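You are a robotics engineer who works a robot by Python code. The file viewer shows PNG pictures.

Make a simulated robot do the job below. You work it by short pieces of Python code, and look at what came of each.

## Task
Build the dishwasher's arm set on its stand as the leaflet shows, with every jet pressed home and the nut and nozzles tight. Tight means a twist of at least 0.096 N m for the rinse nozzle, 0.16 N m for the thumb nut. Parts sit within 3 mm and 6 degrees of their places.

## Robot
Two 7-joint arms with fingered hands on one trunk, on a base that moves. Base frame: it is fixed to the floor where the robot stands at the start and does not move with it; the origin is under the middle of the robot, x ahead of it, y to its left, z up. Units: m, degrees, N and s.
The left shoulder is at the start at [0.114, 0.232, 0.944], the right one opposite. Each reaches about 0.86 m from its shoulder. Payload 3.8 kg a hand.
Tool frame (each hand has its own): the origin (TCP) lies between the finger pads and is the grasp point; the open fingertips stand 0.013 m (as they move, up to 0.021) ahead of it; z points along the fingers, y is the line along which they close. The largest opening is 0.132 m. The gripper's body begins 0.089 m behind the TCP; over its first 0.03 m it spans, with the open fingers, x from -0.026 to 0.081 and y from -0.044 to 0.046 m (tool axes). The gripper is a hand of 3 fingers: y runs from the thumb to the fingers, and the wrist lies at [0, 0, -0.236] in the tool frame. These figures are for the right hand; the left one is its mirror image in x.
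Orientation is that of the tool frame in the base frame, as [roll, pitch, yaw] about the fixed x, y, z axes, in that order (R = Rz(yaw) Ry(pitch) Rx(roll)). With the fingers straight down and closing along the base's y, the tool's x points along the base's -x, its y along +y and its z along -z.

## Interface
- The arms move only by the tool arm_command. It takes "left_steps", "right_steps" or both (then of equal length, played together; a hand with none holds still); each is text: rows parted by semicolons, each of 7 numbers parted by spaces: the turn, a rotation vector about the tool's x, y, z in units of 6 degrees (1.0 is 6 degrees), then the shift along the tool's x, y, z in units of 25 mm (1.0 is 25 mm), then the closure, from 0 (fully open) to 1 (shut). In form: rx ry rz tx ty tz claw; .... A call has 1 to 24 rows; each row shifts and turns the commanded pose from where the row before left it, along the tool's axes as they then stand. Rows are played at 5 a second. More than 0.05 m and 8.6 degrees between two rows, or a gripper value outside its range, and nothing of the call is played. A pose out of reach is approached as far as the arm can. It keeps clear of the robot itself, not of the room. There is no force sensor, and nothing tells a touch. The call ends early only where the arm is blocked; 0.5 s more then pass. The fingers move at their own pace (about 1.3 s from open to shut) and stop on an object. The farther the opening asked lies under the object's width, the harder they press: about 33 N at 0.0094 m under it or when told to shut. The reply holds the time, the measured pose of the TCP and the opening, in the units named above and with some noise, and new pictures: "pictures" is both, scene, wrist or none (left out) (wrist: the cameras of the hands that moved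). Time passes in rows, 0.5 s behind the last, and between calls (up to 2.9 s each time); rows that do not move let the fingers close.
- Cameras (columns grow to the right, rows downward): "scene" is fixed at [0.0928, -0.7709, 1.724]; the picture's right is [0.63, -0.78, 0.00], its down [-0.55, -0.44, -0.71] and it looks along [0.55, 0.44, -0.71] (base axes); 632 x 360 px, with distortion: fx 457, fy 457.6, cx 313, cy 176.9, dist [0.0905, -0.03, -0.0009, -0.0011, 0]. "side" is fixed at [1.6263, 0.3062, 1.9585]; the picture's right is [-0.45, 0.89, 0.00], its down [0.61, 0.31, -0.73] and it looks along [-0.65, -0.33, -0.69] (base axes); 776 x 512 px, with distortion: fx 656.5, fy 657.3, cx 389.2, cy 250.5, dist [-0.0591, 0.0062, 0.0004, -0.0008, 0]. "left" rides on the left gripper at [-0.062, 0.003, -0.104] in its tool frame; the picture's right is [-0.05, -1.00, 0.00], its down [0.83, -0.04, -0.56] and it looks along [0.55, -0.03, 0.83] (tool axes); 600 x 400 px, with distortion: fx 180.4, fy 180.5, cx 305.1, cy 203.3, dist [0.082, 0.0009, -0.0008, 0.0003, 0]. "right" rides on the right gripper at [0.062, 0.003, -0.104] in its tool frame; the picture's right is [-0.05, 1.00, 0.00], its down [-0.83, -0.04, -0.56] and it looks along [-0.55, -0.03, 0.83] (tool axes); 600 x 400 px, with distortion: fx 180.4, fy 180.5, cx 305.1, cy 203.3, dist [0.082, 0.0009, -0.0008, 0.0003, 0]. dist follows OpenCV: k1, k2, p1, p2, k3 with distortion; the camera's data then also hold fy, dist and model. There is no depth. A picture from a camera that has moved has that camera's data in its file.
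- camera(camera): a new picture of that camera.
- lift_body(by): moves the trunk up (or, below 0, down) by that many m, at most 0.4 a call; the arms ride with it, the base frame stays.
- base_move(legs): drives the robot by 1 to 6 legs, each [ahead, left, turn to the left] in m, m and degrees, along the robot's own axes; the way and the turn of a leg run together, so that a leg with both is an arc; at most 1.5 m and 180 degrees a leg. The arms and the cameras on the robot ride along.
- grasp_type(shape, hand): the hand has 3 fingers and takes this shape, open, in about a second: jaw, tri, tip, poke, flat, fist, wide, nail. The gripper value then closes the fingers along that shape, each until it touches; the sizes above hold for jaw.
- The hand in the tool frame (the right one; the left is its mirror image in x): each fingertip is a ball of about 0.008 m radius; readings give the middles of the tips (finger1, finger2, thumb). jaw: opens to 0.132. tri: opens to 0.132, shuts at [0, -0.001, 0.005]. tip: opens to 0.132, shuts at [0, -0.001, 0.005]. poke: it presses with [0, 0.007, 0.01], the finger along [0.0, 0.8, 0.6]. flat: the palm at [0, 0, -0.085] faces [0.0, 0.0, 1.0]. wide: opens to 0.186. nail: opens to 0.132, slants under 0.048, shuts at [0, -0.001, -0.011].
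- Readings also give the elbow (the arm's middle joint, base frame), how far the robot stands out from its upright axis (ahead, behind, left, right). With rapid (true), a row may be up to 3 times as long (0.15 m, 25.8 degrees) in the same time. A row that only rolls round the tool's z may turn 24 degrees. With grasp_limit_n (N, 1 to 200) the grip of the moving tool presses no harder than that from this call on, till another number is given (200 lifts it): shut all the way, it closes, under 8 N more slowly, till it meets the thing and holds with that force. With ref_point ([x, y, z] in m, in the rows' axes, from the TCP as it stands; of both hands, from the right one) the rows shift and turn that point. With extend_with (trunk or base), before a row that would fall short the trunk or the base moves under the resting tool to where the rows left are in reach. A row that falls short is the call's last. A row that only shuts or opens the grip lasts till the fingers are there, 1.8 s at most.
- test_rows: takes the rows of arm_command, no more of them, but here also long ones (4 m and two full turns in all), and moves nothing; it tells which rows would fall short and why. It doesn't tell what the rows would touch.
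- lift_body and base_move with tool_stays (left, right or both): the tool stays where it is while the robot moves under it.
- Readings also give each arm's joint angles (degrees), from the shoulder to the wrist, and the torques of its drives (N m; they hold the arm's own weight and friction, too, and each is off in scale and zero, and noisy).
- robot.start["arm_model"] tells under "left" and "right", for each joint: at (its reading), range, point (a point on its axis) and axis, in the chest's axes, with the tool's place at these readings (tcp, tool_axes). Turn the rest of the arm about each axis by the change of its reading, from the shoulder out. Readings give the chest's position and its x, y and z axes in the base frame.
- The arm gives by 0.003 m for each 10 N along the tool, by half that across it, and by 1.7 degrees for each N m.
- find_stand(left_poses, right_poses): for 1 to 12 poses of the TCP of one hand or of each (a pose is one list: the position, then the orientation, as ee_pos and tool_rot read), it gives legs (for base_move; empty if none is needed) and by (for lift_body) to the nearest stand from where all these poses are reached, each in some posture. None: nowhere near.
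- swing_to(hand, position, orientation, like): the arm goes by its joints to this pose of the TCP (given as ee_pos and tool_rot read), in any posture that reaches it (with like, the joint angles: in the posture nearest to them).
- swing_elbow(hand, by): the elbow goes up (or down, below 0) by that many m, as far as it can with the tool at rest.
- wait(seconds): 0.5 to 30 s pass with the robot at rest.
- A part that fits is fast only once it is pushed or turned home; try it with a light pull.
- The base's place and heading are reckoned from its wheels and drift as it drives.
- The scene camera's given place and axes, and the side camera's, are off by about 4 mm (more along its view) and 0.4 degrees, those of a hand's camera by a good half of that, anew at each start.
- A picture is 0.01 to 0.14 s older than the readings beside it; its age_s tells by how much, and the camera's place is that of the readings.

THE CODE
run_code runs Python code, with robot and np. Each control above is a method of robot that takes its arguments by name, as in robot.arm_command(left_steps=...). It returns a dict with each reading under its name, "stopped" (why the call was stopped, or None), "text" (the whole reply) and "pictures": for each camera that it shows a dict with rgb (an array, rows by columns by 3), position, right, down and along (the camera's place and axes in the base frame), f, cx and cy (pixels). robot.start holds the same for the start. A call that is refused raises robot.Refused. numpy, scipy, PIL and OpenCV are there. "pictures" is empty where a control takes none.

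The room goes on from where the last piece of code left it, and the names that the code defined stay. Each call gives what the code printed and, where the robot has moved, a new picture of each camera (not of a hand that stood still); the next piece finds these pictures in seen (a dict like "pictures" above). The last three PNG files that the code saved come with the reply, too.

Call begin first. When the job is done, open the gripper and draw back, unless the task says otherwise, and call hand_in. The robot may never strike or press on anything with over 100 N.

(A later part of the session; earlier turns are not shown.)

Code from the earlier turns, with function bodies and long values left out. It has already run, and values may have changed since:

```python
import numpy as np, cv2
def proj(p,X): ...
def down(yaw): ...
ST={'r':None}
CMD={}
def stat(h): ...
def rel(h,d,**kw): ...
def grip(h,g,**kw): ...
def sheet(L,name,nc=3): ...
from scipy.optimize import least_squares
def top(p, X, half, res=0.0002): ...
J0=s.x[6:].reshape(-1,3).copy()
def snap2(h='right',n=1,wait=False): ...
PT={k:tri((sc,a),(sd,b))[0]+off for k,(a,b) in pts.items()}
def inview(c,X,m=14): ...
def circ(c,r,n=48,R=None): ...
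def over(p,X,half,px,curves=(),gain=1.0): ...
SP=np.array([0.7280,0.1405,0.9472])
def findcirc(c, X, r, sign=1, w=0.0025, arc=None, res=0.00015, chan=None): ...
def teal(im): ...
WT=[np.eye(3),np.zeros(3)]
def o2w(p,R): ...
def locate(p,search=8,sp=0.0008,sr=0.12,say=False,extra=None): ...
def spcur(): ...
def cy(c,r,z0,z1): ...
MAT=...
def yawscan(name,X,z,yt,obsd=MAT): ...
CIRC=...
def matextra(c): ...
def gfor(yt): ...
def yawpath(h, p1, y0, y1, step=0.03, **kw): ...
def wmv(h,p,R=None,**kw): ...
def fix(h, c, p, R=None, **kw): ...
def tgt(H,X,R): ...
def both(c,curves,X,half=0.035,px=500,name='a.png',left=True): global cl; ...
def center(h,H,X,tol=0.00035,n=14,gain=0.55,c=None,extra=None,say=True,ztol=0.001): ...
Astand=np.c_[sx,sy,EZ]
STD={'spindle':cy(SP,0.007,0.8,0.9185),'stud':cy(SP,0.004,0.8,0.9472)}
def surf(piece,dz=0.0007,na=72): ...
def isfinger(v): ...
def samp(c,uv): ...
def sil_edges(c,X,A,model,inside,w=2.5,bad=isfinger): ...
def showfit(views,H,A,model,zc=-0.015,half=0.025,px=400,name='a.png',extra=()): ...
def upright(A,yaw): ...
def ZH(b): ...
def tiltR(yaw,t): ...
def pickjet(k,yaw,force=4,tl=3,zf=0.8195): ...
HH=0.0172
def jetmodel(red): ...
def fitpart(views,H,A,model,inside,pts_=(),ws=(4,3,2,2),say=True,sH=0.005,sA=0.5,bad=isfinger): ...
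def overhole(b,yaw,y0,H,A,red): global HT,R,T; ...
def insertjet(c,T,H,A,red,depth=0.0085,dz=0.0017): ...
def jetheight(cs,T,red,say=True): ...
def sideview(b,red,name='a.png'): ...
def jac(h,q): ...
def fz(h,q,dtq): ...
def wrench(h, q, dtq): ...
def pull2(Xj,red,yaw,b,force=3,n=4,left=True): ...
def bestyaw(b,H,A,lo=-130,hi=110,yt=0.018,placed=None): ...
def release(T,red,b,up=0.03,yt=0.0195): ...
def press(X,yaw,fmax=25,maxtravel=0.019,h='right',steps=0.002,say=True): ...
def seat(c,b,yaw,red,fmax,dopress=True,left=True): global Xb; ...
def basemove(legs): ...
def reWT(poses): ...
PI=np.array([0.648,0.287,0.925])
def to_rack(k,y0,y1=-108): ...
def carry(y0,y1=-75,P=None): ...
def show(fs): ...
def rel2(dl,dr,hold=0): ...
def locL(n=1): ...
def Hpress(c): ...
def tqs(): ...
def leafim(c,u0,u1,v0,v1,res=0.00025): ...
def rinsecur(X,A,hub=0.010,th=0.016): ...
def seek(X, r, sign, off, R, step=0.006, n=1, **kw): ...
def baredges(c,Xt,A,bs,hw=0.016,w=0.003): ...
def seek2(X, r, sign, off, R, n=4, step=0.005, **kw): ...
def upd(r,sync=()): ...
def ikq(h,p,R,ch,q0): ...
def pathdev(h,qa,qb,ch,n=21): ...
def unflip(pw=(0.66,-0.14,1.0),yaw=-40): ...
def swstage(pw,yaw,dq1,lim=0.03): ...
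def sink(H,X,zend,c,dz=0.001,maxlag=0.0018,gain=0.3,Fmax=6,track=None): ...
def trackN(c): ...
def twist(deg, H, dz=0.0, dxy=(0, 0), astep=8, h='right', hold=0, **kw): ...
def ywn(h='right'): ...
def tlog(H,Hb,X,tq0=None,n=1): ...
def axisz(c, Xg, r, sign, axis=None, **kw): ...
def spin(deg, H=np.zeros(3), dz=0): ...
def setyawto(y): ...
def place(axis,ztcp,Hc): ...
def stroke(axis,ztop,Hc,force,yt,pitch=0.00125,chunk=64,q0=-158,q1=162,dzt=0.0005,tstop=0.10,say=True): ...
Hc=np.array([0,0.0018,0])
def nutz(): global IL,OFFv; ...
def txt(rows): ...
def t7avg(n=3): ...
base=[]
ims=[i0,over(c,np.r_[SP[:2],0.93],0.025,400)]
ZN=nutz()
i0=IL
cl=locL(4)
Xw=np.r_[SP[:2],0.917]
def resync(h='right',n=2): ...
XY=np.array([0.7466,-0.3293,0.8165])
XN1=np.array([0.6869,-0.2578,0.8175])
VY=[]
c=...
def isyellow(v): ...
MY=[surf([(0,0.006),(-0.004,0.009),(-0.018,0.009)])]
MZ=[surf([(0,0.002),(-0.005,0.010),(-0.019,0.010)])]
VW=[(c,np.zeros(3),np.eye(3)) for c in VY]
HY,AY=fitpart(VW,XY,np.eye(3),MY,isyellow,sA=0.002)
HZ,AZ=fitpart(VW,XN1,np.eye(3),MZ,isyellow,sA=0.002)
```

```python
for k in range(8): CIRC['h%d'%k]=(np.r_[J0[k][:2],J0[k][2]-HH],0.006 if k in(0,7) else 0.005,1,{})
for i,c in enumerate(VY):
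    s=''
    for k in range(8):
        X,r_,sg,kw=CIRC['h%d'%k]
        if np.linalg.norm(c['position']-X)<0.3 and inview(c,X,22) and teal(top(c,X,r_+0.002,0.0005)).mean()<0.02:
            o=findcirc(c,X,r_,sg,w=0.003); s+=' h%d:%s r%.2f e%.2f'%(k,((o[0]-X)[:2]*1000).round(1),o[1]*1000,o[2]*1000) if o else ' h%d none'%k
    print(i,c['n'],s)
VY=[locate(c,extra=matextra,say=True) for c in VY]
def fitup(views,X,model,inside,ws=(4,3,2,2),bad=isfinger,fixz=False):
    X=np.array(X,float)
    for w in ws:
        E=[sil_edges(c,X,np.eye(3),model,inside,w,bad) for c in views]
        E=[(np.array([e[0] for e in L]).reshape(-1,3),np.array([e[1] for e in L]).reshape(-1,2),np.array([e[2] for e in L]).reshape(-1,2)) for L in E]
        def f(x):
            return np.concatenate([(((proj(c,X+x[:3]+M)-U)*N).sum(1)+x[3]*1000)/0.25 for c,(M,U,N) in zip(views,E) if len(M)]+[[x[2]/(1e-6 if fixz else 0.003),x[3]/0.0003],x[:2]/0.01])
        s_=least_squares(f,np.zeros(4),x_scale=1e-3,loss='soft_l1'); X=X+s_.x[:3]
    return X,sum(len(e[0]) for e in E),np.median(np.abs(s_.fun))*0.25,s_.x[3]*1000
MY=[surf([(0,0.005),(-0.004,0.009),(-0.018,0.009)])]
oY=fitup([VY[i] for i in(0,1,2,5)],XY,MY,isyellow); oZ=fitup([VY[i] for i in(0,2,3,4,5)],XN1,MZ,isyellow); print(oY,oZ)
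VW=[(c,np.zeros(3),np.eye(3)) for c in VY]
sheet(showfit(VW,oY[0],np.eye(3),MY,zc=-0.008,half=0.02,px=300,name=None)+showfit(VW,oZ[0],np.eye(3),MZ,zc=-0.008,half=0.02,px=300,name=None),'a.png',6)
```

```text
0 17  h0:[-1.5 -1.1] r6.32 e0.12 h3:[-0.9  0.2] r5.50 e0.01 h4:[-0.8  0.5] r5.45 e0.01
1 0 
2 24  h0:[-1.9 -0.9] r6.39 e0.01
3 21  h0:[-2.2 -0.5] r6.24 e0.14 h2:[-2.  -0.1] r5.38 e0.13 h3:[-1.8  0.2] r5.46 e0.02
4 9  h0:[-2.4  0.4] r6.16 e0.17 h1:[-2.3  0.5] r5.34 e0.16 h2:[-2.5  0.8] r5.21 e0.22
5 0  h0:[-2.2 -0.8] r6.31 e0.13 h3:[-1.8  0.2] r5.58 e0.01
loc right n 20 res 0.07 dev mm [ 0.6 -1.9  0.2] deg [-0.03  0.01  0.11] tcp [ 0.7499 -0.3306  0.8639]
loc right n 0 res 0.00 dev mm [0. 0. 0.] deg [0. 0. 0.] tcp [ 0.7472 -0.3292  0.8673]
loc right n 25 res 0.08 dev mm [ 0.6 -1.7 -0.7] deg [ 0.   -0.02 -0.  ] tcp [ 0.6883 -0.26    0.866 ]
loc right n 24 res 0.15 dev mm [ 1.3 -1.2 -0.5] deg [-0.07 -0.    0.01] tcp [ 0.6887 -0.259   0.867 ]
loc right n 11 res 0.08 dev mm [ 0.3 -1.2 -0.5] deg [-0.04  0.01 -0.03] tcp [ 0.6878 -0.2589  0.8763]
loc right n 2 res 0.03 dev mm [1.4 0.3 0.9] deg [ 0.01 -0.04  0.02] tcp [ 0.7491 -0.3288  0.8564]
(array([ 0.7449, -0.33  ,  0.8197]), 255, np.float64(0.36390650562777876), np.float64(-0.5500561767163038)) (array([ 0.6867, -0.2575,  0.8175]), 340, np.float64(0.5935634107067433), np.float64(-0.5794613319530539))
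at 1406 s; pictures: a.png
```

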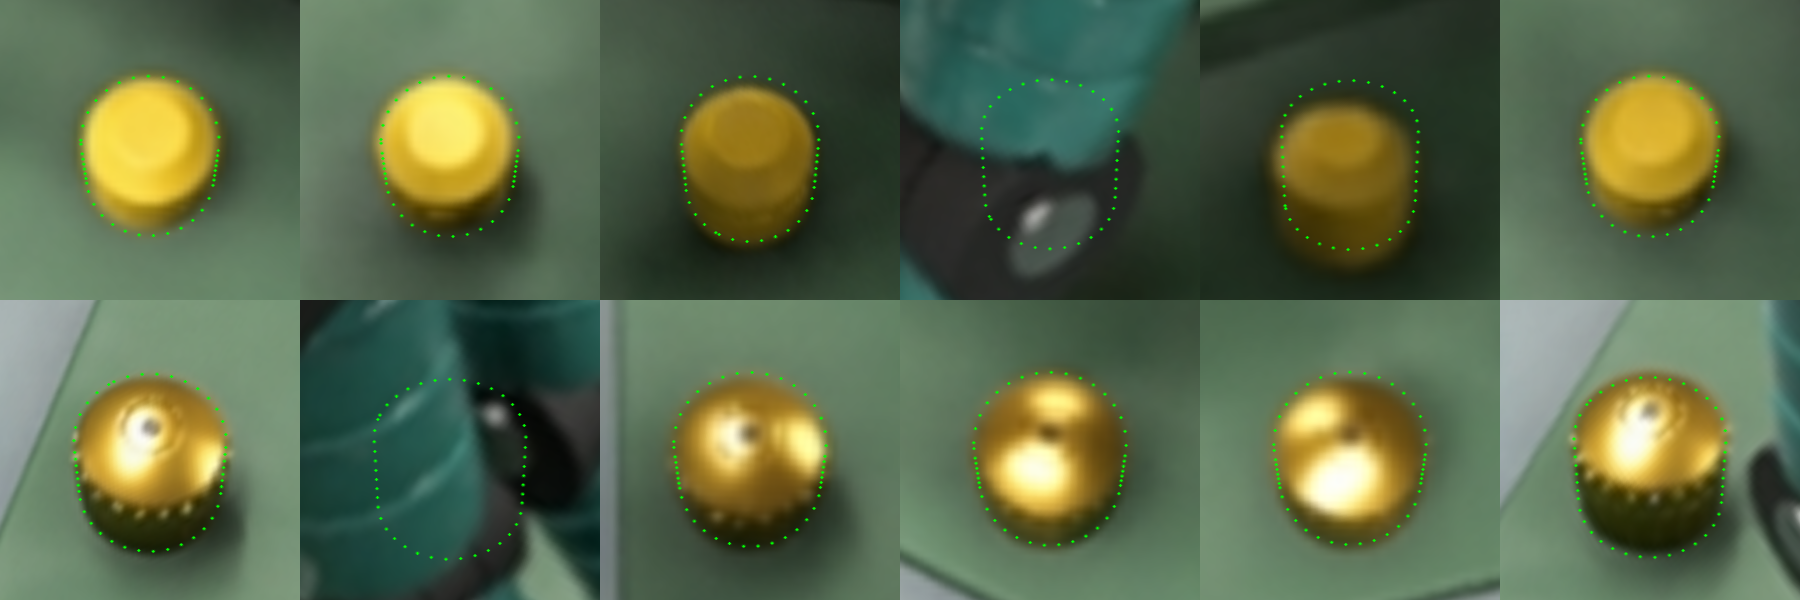

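```python
for k in range(8): CIRC.pop('h%d'%k)
VY=[locate(c) for c in VY]
zs=[]
for i in(0,2,3,4):
    c=VY[i]
    for k in range(8):
        X=np.r_[J0[k][:2],0.8085]; r_=0.0064 if k in(0,7) else 0.0055
        if np.linalg.norm(c['position']-X)<0.3 and inview(c,X,22) and teal(top(c,X,r_+0.002,0.0005)).mean()<0.02:
            o=axisz(c,X,r_,1,w=0.003)
            if o: zs.append(o[0][2]); print(i,k,((o[0]-X)*1000).round(1),'r %.2f'%(o[1]*1000))
ZRK=np.median(zs); print(ZRK)
for k in range(8): CIRC['h%d'%k]=(np.r_[J0[k][:2],ZRK],0.0064 if k in(0,7) else 0.0055,1,{})
VY=[locate(c,extra=matextra,say=True) for c in VY]
oY=fitup([VY[i] for i in(0,2,5)],XY,MY,isyellow,fixz=True); oZ=fitup([VY[i] for i in(0,2,3,4,5)],XN1,MZ,isyellow); print(oY,oZ)
VW=[(c,np.zeros(3),np.eye(3)) for c in VY]
sheet(showfit(VW,oY[0],np.eye(3),MY,zc=-0.008,half=0.02,px=300,name=None)+showfit(VW,oZ[0],np.eye(3),MZ,zc=-0.008,half=0.02,px=300,name=None),'a.png',6)
```

```text
0 0 [ 0.2 -0.5  0.1] r 6.41
0 3 [-0.6 -0.3  1.2] r 5.53
0 4 [-0.5 -0.2  1.2] r 5.47
2 0 [ 0.1 -0.7  0. ] r 6.48
3 0 [-0.1 -0.8  0.5] r 6.32
3 2 [-0.9 -1.   0.8] r 5.41
3 3 [-1.1 -0.8  1.1] r 5.48
4 0 [-0.2 -0.5  0.2] r 6.28
4 1 [-0.7 -0.8  0.4] r 5.41
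4 2 [-1.2 -0.9  0.3] r 5.28
0.808904393100019
loc right n 20 res 0.10 dev mm [ 0.5 -1.6 -0.4] deg [ 0.06 -0.11  0.05] tcp [ 0.7498 -0.3302  0.8632]
loc right n 0 res 0.00 dev mm [0. 0. 0.] deg [0. 0. 0.] tcp [ 0.7472 -0.3292  0.8673]
loc right n 25 res 0.09 dev mm [ 0.8 -1.5 -0.9] deg [ 0.03 -0.01  0.01] tcp [ 0.6886 -0.2598  0.8658]
loc right n 24 res 0.13 dev mm [ 2.  -0.8 -1.1] deg [-0.01 -0.05  0.07] tcp [ 0.6894 -0.2587  0.8663]
loc right n 12 res 0.10 dev mm [ 1.  -1.4 -0.8] deg [ 0.   -0.    0.12] tcp [ 0.6885 -0.2591  0.876 ]
loc right n 2 res 0.04 dev mm [ 1.4  0.3 -0.7] deg [ 0.01 -0.01  0.04] tcp [ 0.7491 -0.3288  0.8548]
(array([ 0.7458, -0.3295,  0.8165]), 190, np.float64(0.14118165008610525), np.float64(-0.4063335855902729)) (array([ 0.6868, -0.2573,  0.817 ]), 332, np.float64(0.31786645360778265), np.float64(-0.3256937128433203))
at 1406 s; pictures: a.png
```

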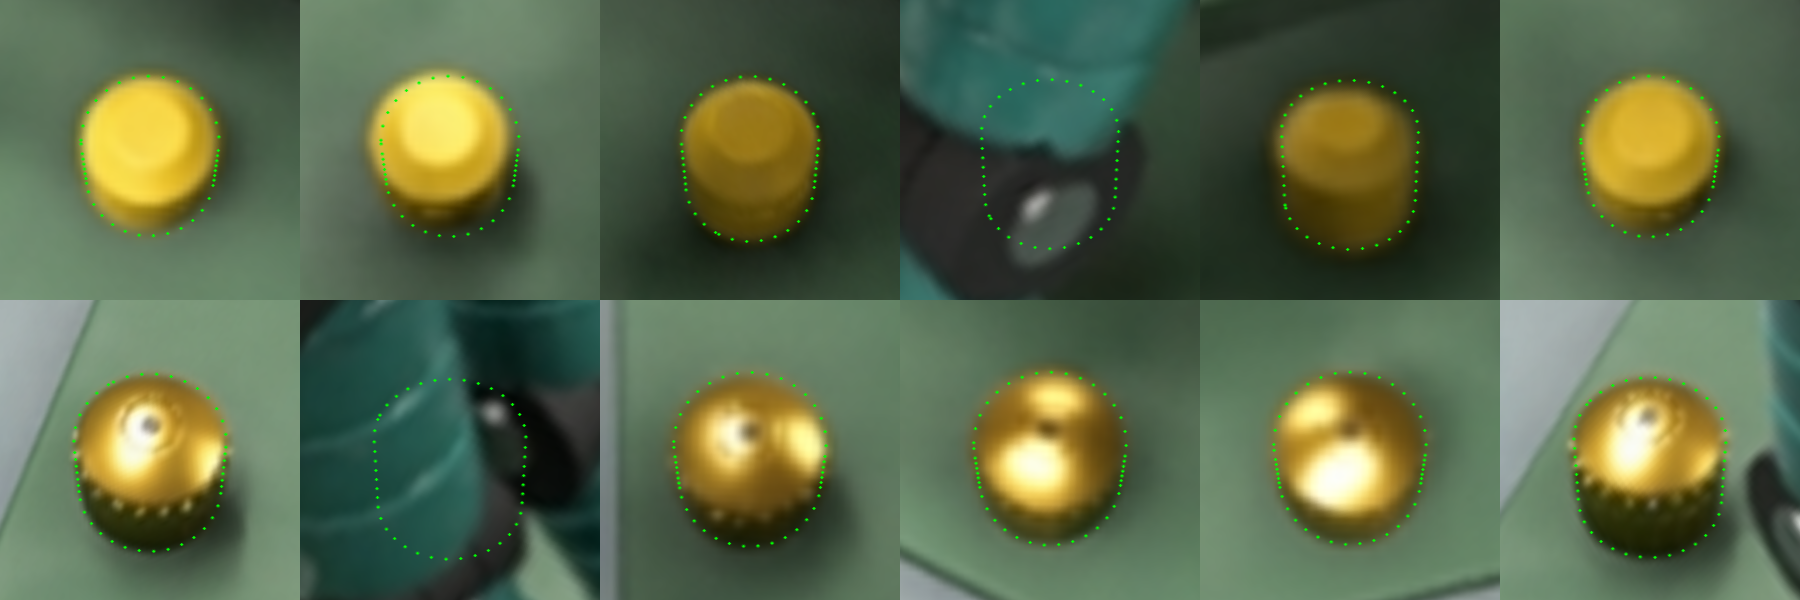

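```python
def pickcyl(name,X,model,r_,yaw,force=4,tl=3,zf=0.8105,ins=isyellow):
    X=np.array(X,float); R=tiltR(yaw,tl); yt=r_+0.0115
    wmv('right',X+[0,0,0.04],R,g=gfor(yt),say=False); c=locate(snap2(n=2),extra=matextra); t=c['tips']; rr=r_+0.008
    y0=((t[2][1]+rr)+((t[0][1]+t[1][1])/2-np.sqrt(rr**2-0.012**2)))/2; Hc=np.array([0,y0,0.0048])
    for i,dz in enumerate((0.018,0.006,0,0,0,0)):
        Xm,n,med,_=fitup([c],X,model,ins,fixz=True)
        if n<15 or np.linalg.norm(Xm-X)>0.005: print('poor fit'); Xm=X
        e=np.r_[Xm[:2],zf+dz]-(c['wp']+c['wR']@Hc); print('lm',c['n'],'edges',n,'seen off',((Xm-X)[:2]*1000).round(1),'e',(e*1000).round(1),'vs cmd %.1f'%((c['wp']-o2w(*CMD['right'])[0])[2]*1000))
        if i>2 and np.linalg.norm(e[:2])<0.0007 and abs(e[2])<0.0008: break
        if i==5: break
        fix('right',c,c['wp']+e*(1 if i<3 else 0.6),R if i==0 else None,step=0.008 if i==0 else 0.004,say=False); c=locate(snap2(n=2),extra=matextra)
    ims=showfit([(c,np.zeros(3),np.eye(3))],Xm,np.eye(3),model,zc=-0.008,px=400,name=None); Hpre=c['wR'].T@(Xm-c['wp'])
    grip('right',1.0,grasp_limit_n=force,hold=8,say=False)
    c=locate(snap2(n=2),extra=matextra); Xg=Xm.copy(); Xg[2]=(c['wp']+c['wR']@Hpre)[2]; Xg=fitup([c],Xg,model,ins,fixz=True)[0]; H=c['wR'].T@(Xg-c['wp']); A=c['wR'].T@Astand
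    print('tips',c['tips'][:,1:].ravel(),ST['r']['right_opening'],'H',(H*1000).round(1),'was',(Hpre*1000).round(1))
    ims+=showfit([(c,c['wp'],c['wR'])],H,A,model,zc=-0.008,px=400,name=None)
    rel('right',[0,0,0.01],step=0.002,say=False); rel('right',[0,0,0.025],step=0.008,say=False); c=locate(snap2(n=3),extra=matextra)
    H,A=fitpart([(c,c['wp'],c['wR'])],H,A,model,ins,ws=(3,2,2),sH=0.001,sA=0.1); print('tips',c['tips'][:,1:].ravel(),ST['r']['right_opening'])
    ims+=showfit([(c,c['wp'],c['wR'])],H,A,model,zc=-0.008,px=400,name=None); sheet(ims,'a.png',3); MAT.pop(name,None)
    return H,A,c
XY=oY[0]; XN1=oZ[0]
HY,AY,c=pickcyl('yellow',XY,MY,0.009,0)
```

```text
lm 15 edges 80 seen off [0.1 0.3] e [ -2.8  -0.9 -22.3] vs cmd -0.9
lm 3 edges 71 seen off [-0.2  0.9] e [  0.7   0.2 -12.5] vs cmd -0.4
lm 3 edges 57 seen off [0.  0.9] e [-0.6  0.1 -6.5] vs cmd 0.0
lm 2 edges 61 seen off [-0.1  1.8] e [ 1.3  0.1 -0.1] vs cmd 0.1
lm 2 edges 47 seen off [0.1 1.7] e [ 0.6 -0.7 -0.1] vs cmd 0.1
lm 4 edges 56 seen off [0.2 0.5] e [-1.1  0.2  1.1] vs cmd -1.0
tips [ 0.0122  0.0058  0.0122  0.0049 -0.0139  0.0039] 0.0078 H [ 1.3  3.  -2.3] was [ 1.2  1.8 -2.3]
fit H [-0.27  3.77 -2.59] axis [-0.166  0.144 -0.976] lean 12.7 n [58] med 0.10 dil [-1.39] left du [0. 0.]
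tips [ 0.0122  0.0058  0.0124  0.006  -0.0139  0.0039] 0.0075
at 1416 s; pictures: scene, right, side, a.png
```

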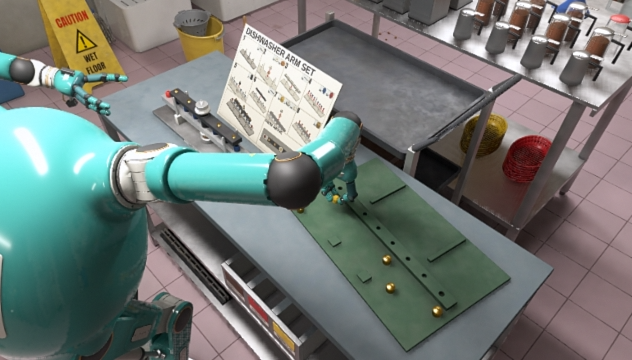

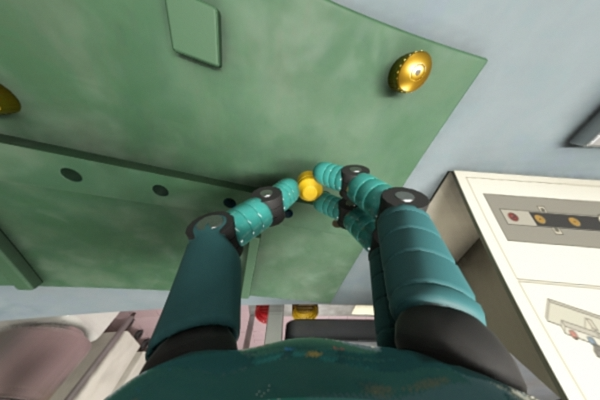

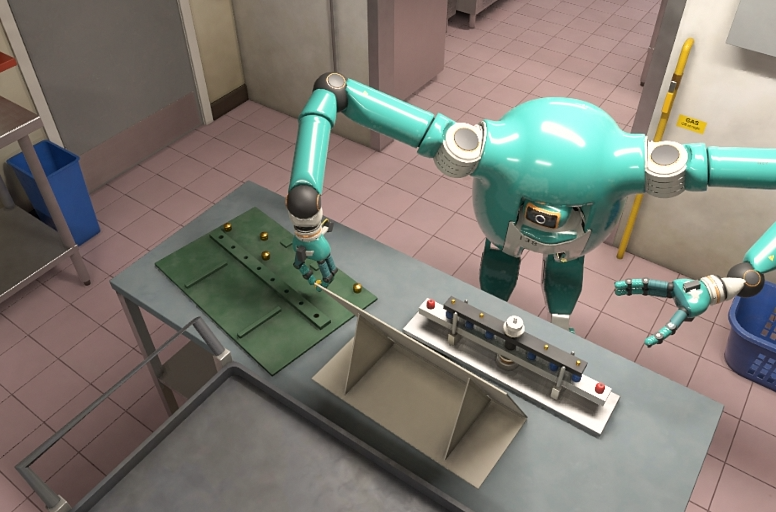

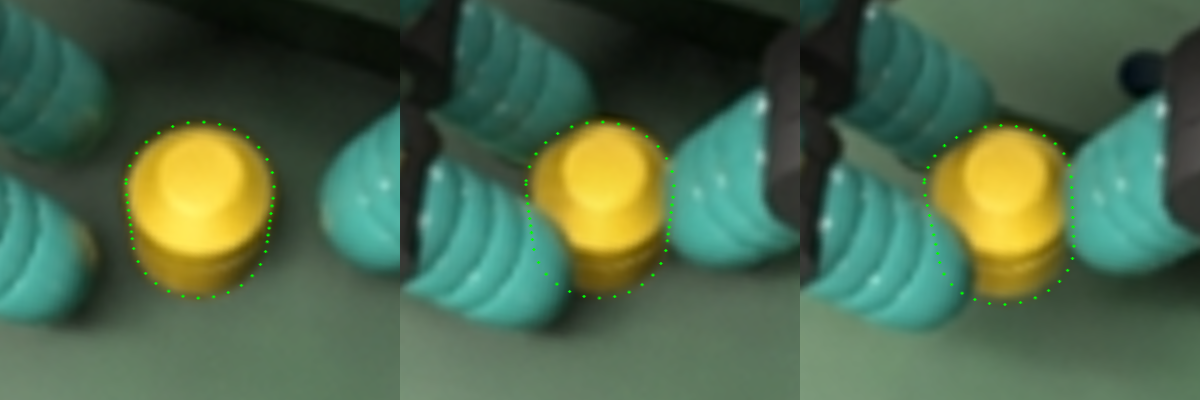

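```python
def topdisc(c,H,r=0.005):
    X=c['wp']+c['wR']@H; return over(c,X-[0,0,0.006],0.018,400,[circ(X,r,12)])
ims=[topdisc(c,HY)]
for i in range(2):
    upd(robot.wait(seconds=3)); c=locate(snap2(n=3),extra=matextra); ims.append(topdisc(c,HY)); print(c['tips'].ravel(),ST['r']['right_opening'])
sheet(ims,'a.png',3)
```

```text
[ 0.0124  0.0122  0.0058 -0.0123  0.0124  0.006   0.0003 -0.0139  0.0039] 0.0075
[ 0.0124  0.0122  0.0058 -0.0119  0.0118  0.0053  0.0003 -0.0139  0.0039] 0.008
at 1422 s; pictures: scene, side, a.png
```

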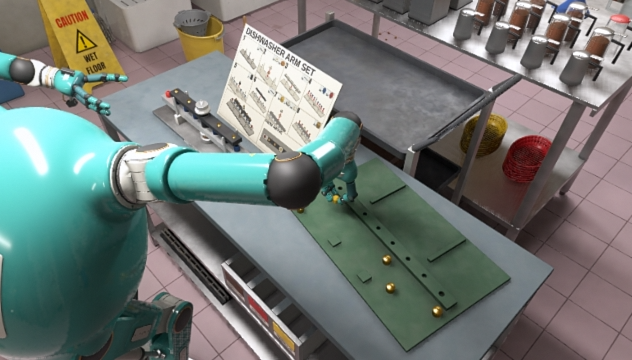

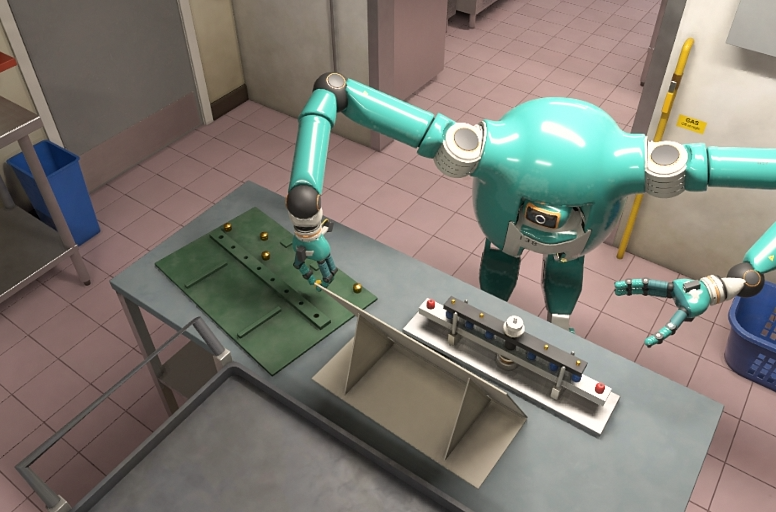

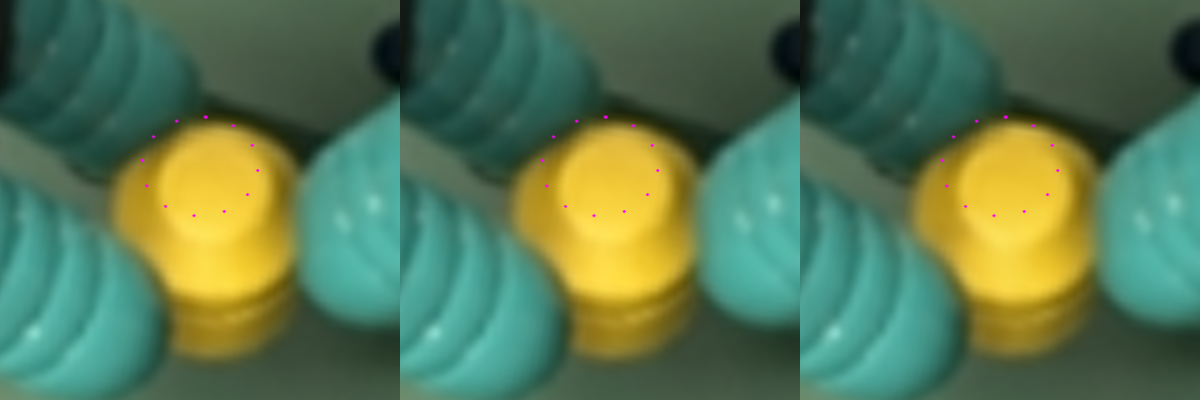

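```python
def tostand(y0,R0=None):
    w=o2w(*CMD['right'])[0]; wmv('right',[w[0],w[1],0.90],say=False,step=0.015); wmv('right',[0.72,-0.27,0.95],down(y0),say=False,step=0.02); wmv('right',[0.67,-0.05,0.99],down(y0),say=False,step=0.025); wmv('right',[0.64,0.2,0.985],down(y0),say=False,step=0.025)
def views2(yaws=(10,-75),P=None):
    VV=[]
    for y in yaws:
        wmv('right',PI if P is None else P,down(y),say=False,step=0.02); c=locate(snap2(n=3)); cl=locL(4); VV+=[(c,c['wp'],c['wR']),(cl,c['wp'],c['wR'])]
    return VV
tostand(0); VV=views2(); stat('right')
H0=np.array([0.0008,0.0028,-0.0015]); A0=tiltR(0,3).T@Astand
showfit(VV,H0,A0,MY,zc=-0.008,half=0.02,px=450);
```

```text
at 1435 s; pictures: scene, right, side, a.png
```

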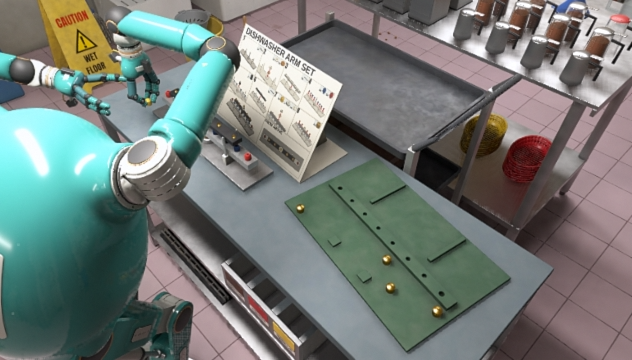

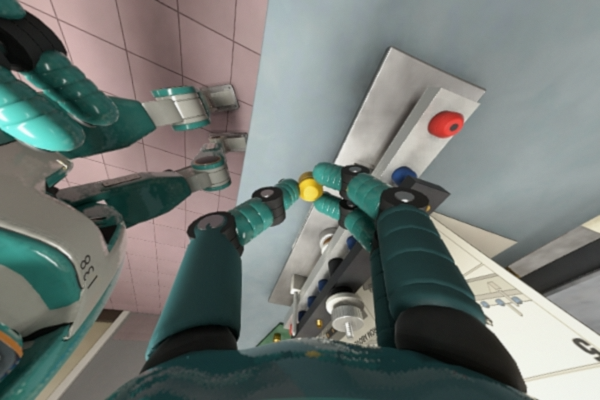

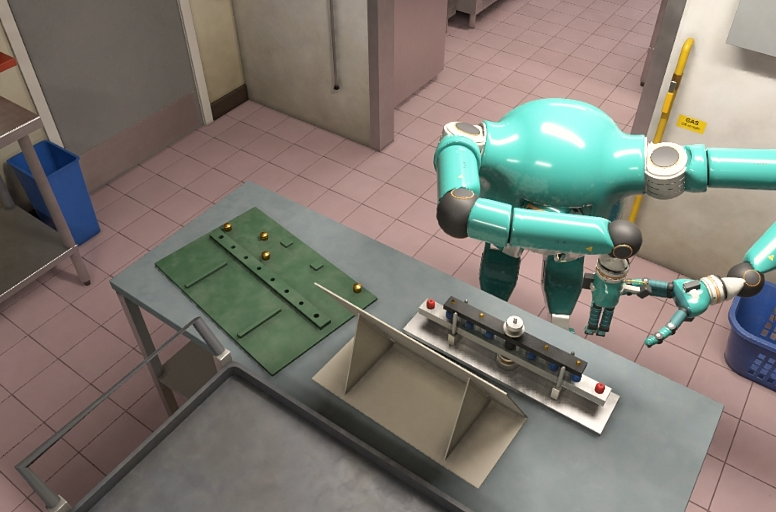

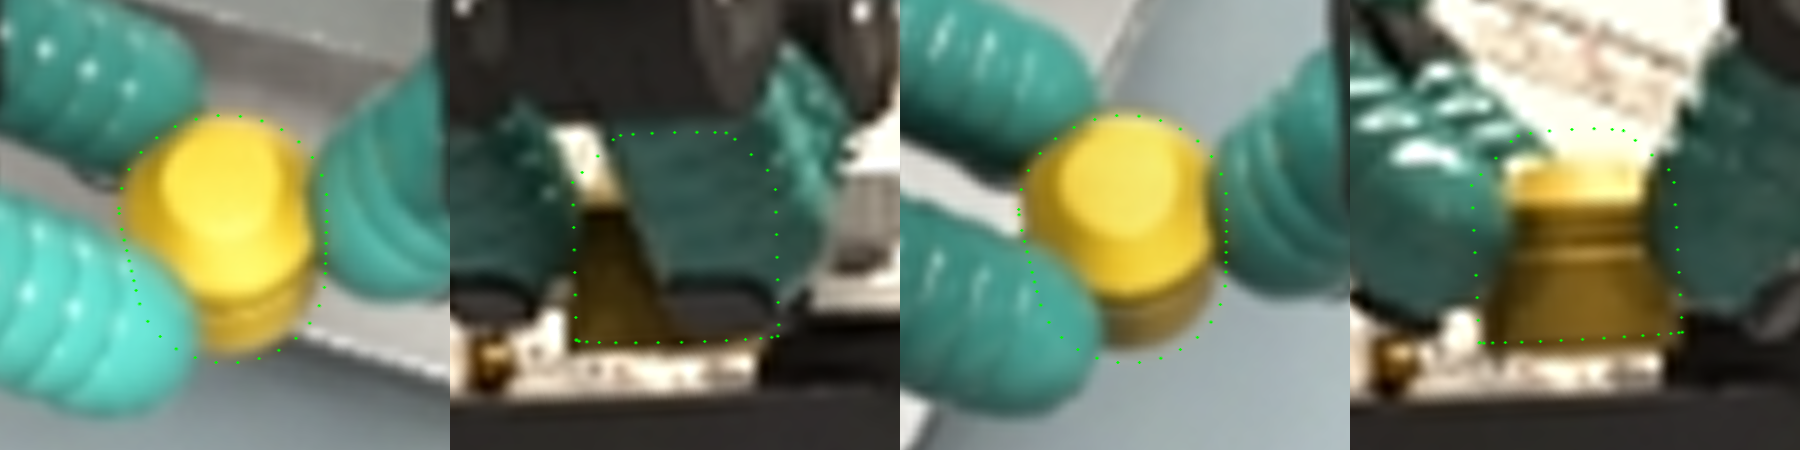

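```python
LY=0.0165; MY=[surf([(0,0.005),(-0.004,0.0088),(-LY,0.0088)])]
def isyellow2(v): return v[0]>1.45*v[2]+8 and v[0]>1.03*v[1]
def badY(v): return (v[1]>1.2*v[0]+3 and v[2]>1.15*v[0]+3 and v[1]>v[2]-14) or max(v)<50
H0=np.array([0.0003,0.003,0.0005]); A0=down(0).T@Astand
HY,AY=fitpart(VV,H0,A0,MY,isyellow2,bad=badY,sA=0.08)
ims=showfit(VV,HY,AY,MY,zc=-0.008,half=0.02,px=450,name=None)
def capcur(X,A): return [(circ(X,0.005,16,A),(255,0,0)),(circ(X-0.004*A[:,2],0.0088,24,A),(0,0,255)),(circ(X-LY*A[:,2],0.0088,24,A),(0,255,0))]
ims+=[over(c,tp+tR@HY-[0,0,0.008],0.02,450,capcur(tp+tR@HY,tR@AY)) for c,tp,tR in VV]
sheet(ims,'a.png',4)
```

```text
fit H [ 0.27  2.88 -1.37] axis [-0.023  0.035 -0.999] lean 2.4 n [79, 27, 75, 49] med 0.24 dil [-0.11  0.13 -0.23  0.11] left du [-0.01 -2.46]
at 1435 s; pictures: a.png
```

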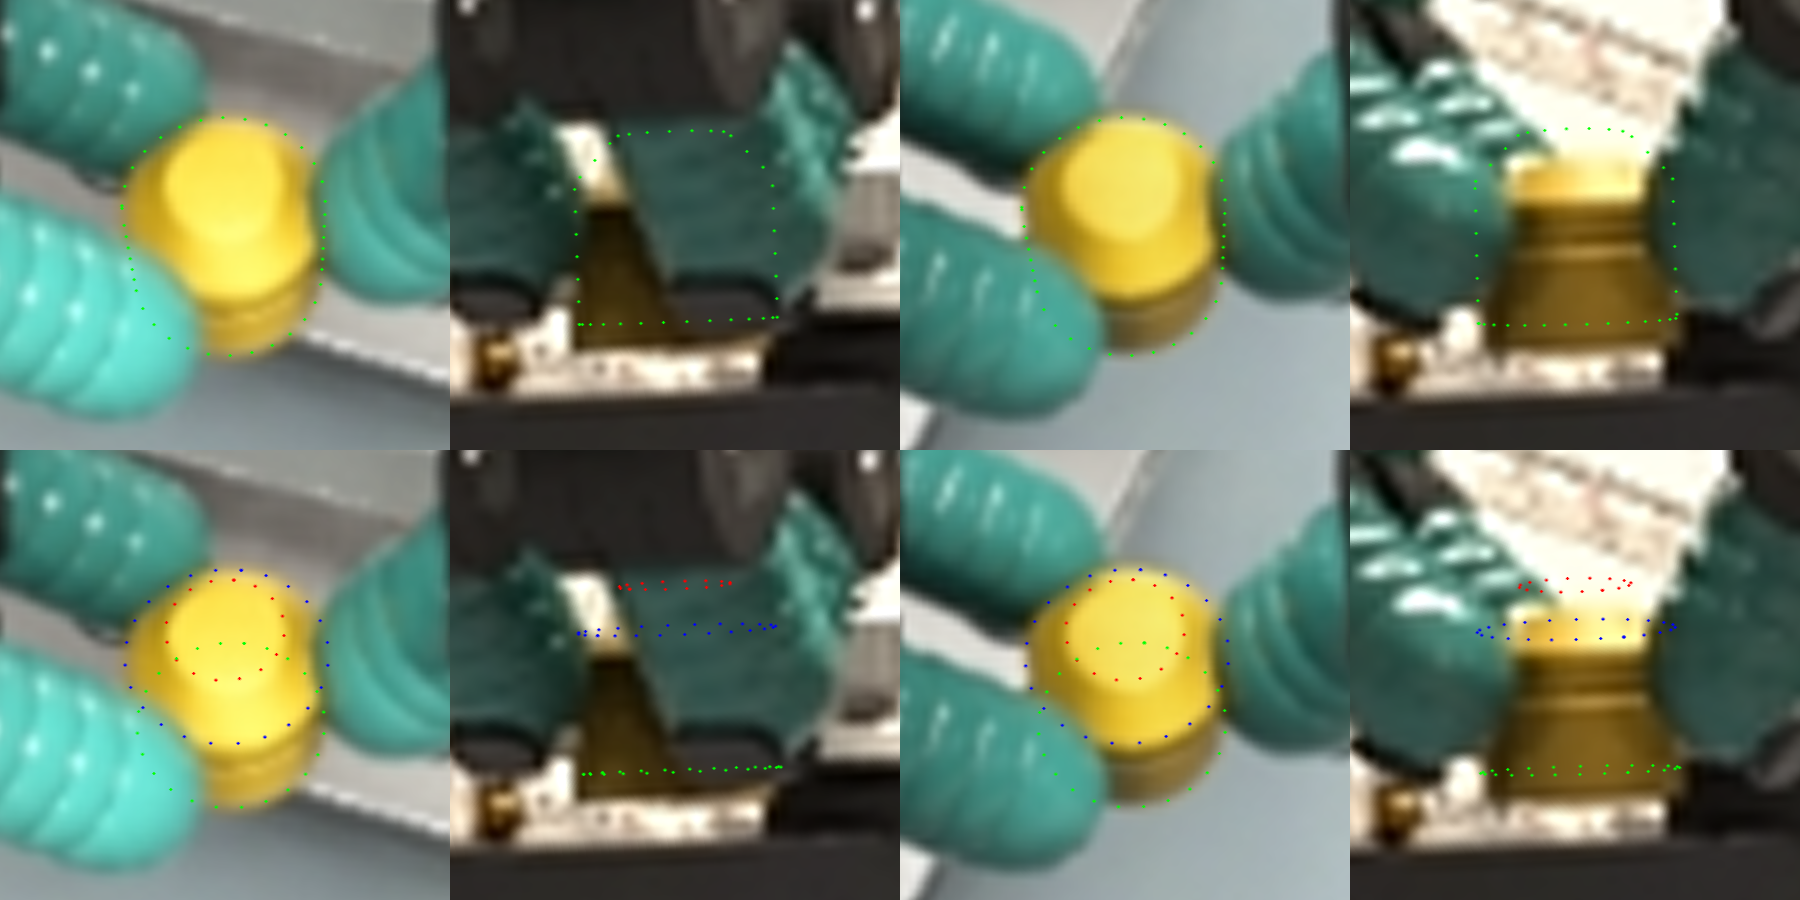

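```python
HY=HY+np.array([-0.0001,0,0.0003]); HYb=HY-LY*AY[:,2]; print(HYb)
yw=-40; R=upright(AY,yw)
wmv('right',[0.65,0.27,0.99],say=False,step=0.02); yawpath('right',tgt(HYb,SP+[0,0,0.03],R),-75,yw,say=False,step=0.02)
c=locate(snap2()); fix('right',c,tgt(HYb,SP+[0,0,0.012],R),R,step=0.006,say=False)
c=center('right',HYb,SP+[0,0,0.006],tol=0.0008,n=4); c=locate(snap2(n=3))
H2,A2=fitpart([(c,c['wp'],c['wR'])],HY,AY,MY,isyellow2,bad=badY,ws=(2,2),sH=0.0005,sA=0.02); print('bottom change',(H2-LY*A2[:,2]-HYb)*1000)
c=center('right',HYb,SP+[0,0,0.002],tol=0.0003,n=10,ztol=0.0007)
both(c,capcur(c['wp']+c['wR']@HY,c['wR']@AY)+spcur()[:1],np.r_[SP[:2],0.952],half=0.025)
```

```text
[0.0006 0.0023 0.0154]
center [0.82, 1.29, 0.26] err [-0.25  0.09 -0.08] n 83 res 0.08
fit H [ 0.18  3.19 -1.07] axis [-0.034  0.046 -0.998] lean 3.3 n [77] med 0.27 dil [-0.26] left du [0. 0.]
bottom change [ 0.1883  0.1306 -0.0132]
center [0.26, 0.33, 0.15] err [-0.13  0.07 -0.08] n 80 res 0.07
loc left n 72 res 0.14 dev mm [-0.6  1.9 -0.3] deg [-0.2  -0.37  0.13] tcp [0.5984 0.3598 0.9413]
at 1441 s; pictures: scene, right, side, a.png
```

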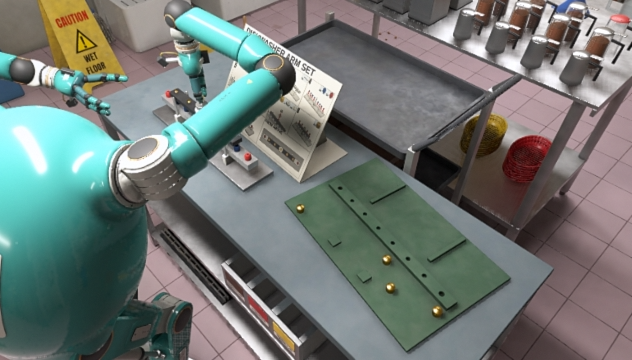

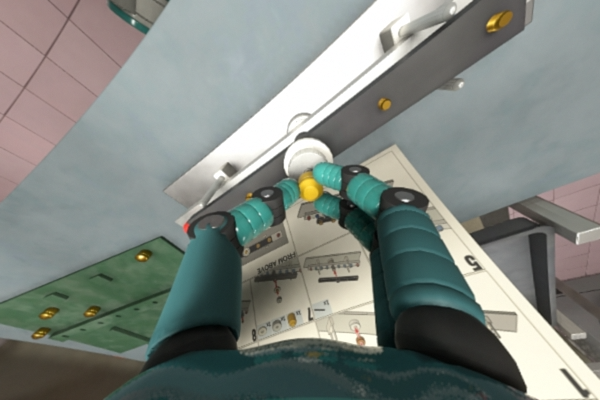

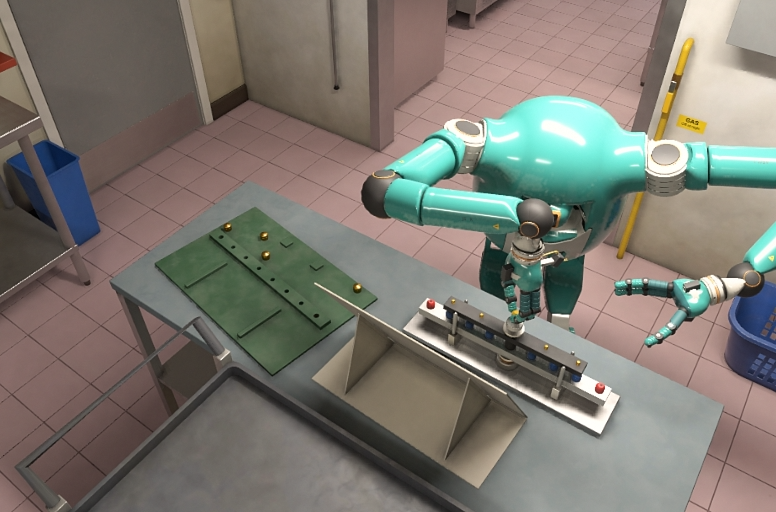

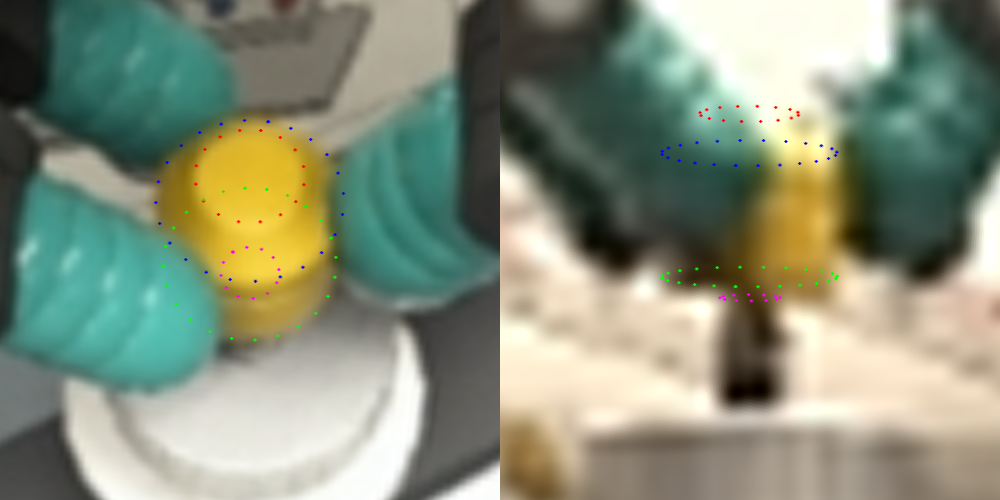

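```python
def mktrack(c0,H,half=9):
    uv=proj(c0,c0['wp']+c0['wR']@H); x,y=int(round(uv[0])),int(round(uv[1])); tp=c0['rgb'][y-half:y+half+1,x-half:x+half+1].astype(np.float32)
    tp=cv2.resize(tp,None,fx=5,fy=5,interpolation=cv2.INTER_CUBIC)
    def tr(c):
        w=cv2.resize(c['rgb'][y-half-6:y+half+7,x-half-6:x+half+7].astype(np.float32),None,fx=5,fy=5,interpolation=cv2.INTER_CUBIC)
        m_=cv2.matchTemplate(w,tp,cv2.TM_CCOEFF_NORMED); _,s,_,l=cv2.minMaxLoc(m_); return ((l[0]-30)/5,(l[1]-30)/5,round(s,2))
    return tr
trY=mktrack(c,HY+[0,0,0.003],7)
c,ok=sink(HYb,SP,0.9335,c,dz=0.0012,maxlag=0.0026,Fmax=3.5,gain=0.3,track=trY)
both(c,capcur(c['wp']+c['wR']@HY,c['wR']@AY)+spcur()[:1],np.r_[SP[:2],0.945],half=0.025)
```

```text
z 0.9483 lag 0.2 lat [ 0.25 -0.03] F [ 0.6  0.6 -1.9] fz 1.6 t7 0.100 (0.0, 0.0, 0.99)
  z 0.9472 lag 0.3 lat [0.06 0.1 ] F [ 0.7  0.2 -1.5] fz 1.4 t7 0.110 (-0.2, 0.0, 0.99)
  z 0.9454 lag -0.3 lat [-0.08  0.06] F [ 0.4  0.1 -0.9] fz 0.8 t7 0.100 (-0.2, 0.0, 0.99)
  z 0.9443 lag -0.1 lat [-0.09  0.12] F [ 0.4  0.3 -0.7] fz 0.6 t7 0.110 (-0.2, 0.0, 0.99)
  z 0.9433 lag 0.0 lat [-0.08  0.13] F [ 0.4  0.3 -0.8] fz 0.7 t7 0.100 (-0.2, 0.0, 0.99)
  z 0.9421 lag 0.1 lat [-0.06  0.21] F [ 0.4  0.2 -0.9] fz 0.7 t7 0.100 (-0.2, 0.0, 0.99)
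  z 0.9406 lag -0.3 lat [-0.12  0.21] F [ 0.3  0.2 -0.8] fz 0.7 t7 0.100 (-0.2, 0.2, 0.97)
  z 0.9397 lag -0.0 lat [-0.21  0.14] F [ 0.4  0.5 -2.3] fz 2.1 t7 0.100 (-0.2, 0.2, 0.99)
  z 0.9393 lag 0.8 lat [-0.07 -0.09] F [ 0.5 -0.4 -2.9] fz 3.0 t7 0.120 (0.0, 0.2, 0.98)
  z 0.9387 lag 1.4 lat [-0.06 -0.26] F [ 0.9 -0.8 -5. ] fz 5.1 t7 0.040 (0.0, 0.6, 0.98)
  resists
loc left n 67 res 0.15 dev mm [-0.5  1.8 -0.2] deg [-0.2  -0.35  0.09] tcp [0.5983 0.3597 0.9414]
at 1446 s; pictures: scene, right, side, a.png
```

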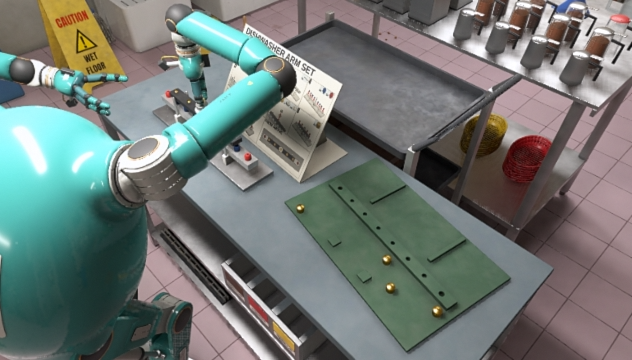

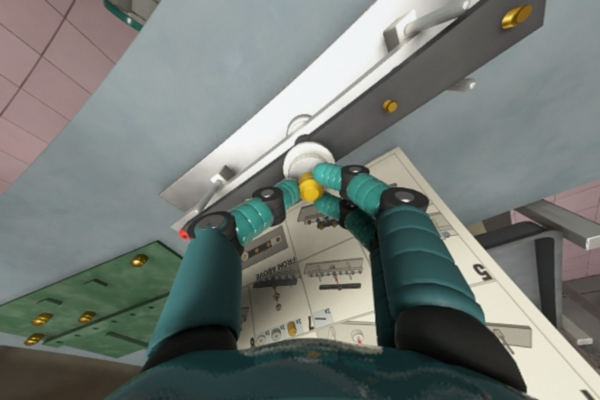

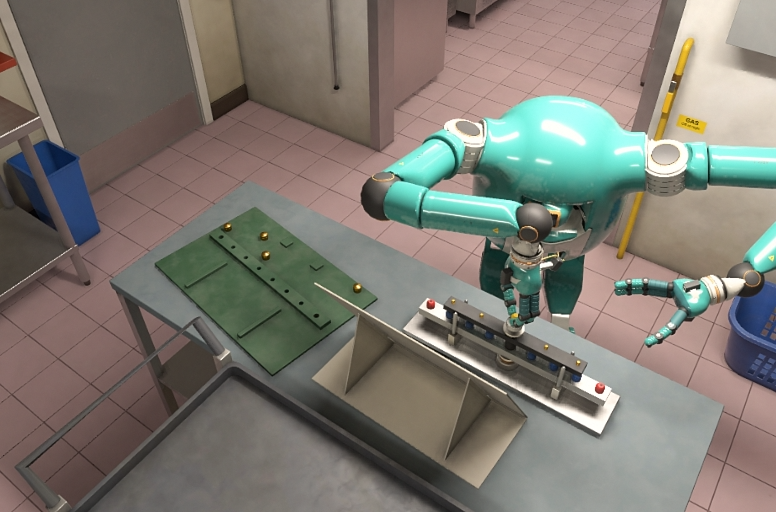

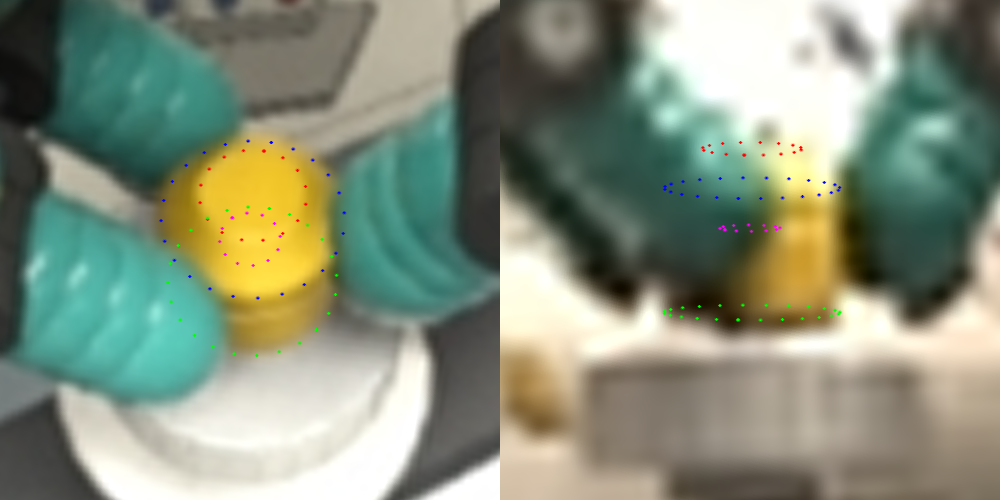

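```python
rel('right',[0,0,0.001],say=False); grip('right',gfor(0.021),say=False,hold=2); rel('right',[0,0,0.03],step=0.006,say=False)
wmv('right',o2w(*CMD['right'])[0],down(yw),say=False)
def capz(z0):
    c=locate(snap2(n=3)); X=np.r_[SP[:2],z0]
    for it in range(2):
        Xm=fitup([c],X,MY,isyellow2,bad=badY,fixz=True)[0]; d=Xm-c['position']; t=((SP[:2]-c['position'][:2])@d[:2])/(d[:2]@d[:2]); P=c['position']+t*d; X=np.r_[SP[:2],P[2]]
    cl=locL(4); print('cap top',P); cur=capcur(X,np.eye(3))+[circ(np.r_[SP[:2],0.933],0.017)]
    return P,[over(c,np.r_[SP[:2],0.945],0.025,400,cur),over(cl,np.r_[SP[:2],0.94],0.025,400)]
P0,ims=capz(0.956)
grip('right',1.0,grasp_limit_n=33,hold=3,say=False)
F=press(np.r_[SP[:2],P0[2]],yw,fmax=20,maxtravel=0.022)
grip('right',gfor(0.021),say=False,hold=2); rel('right',[0,0,0.01],say=False)
P1,im2=capz(P0[2]-0.001); sheet(ims+im2,'a.png',4)
```

```text
cap top [0.7278 0.1402 0.9567]
press F [-0.1, 0.3, -0.1, 2.0, 6.9, 9.1, 11.2, 14.1, 17.0, 21.5] pt [-1.5 -1.6 -5.9]
cap top [0.7279 0.1404 0.9564]
at 1468 s; pictures: scene, right, side, a.png
```

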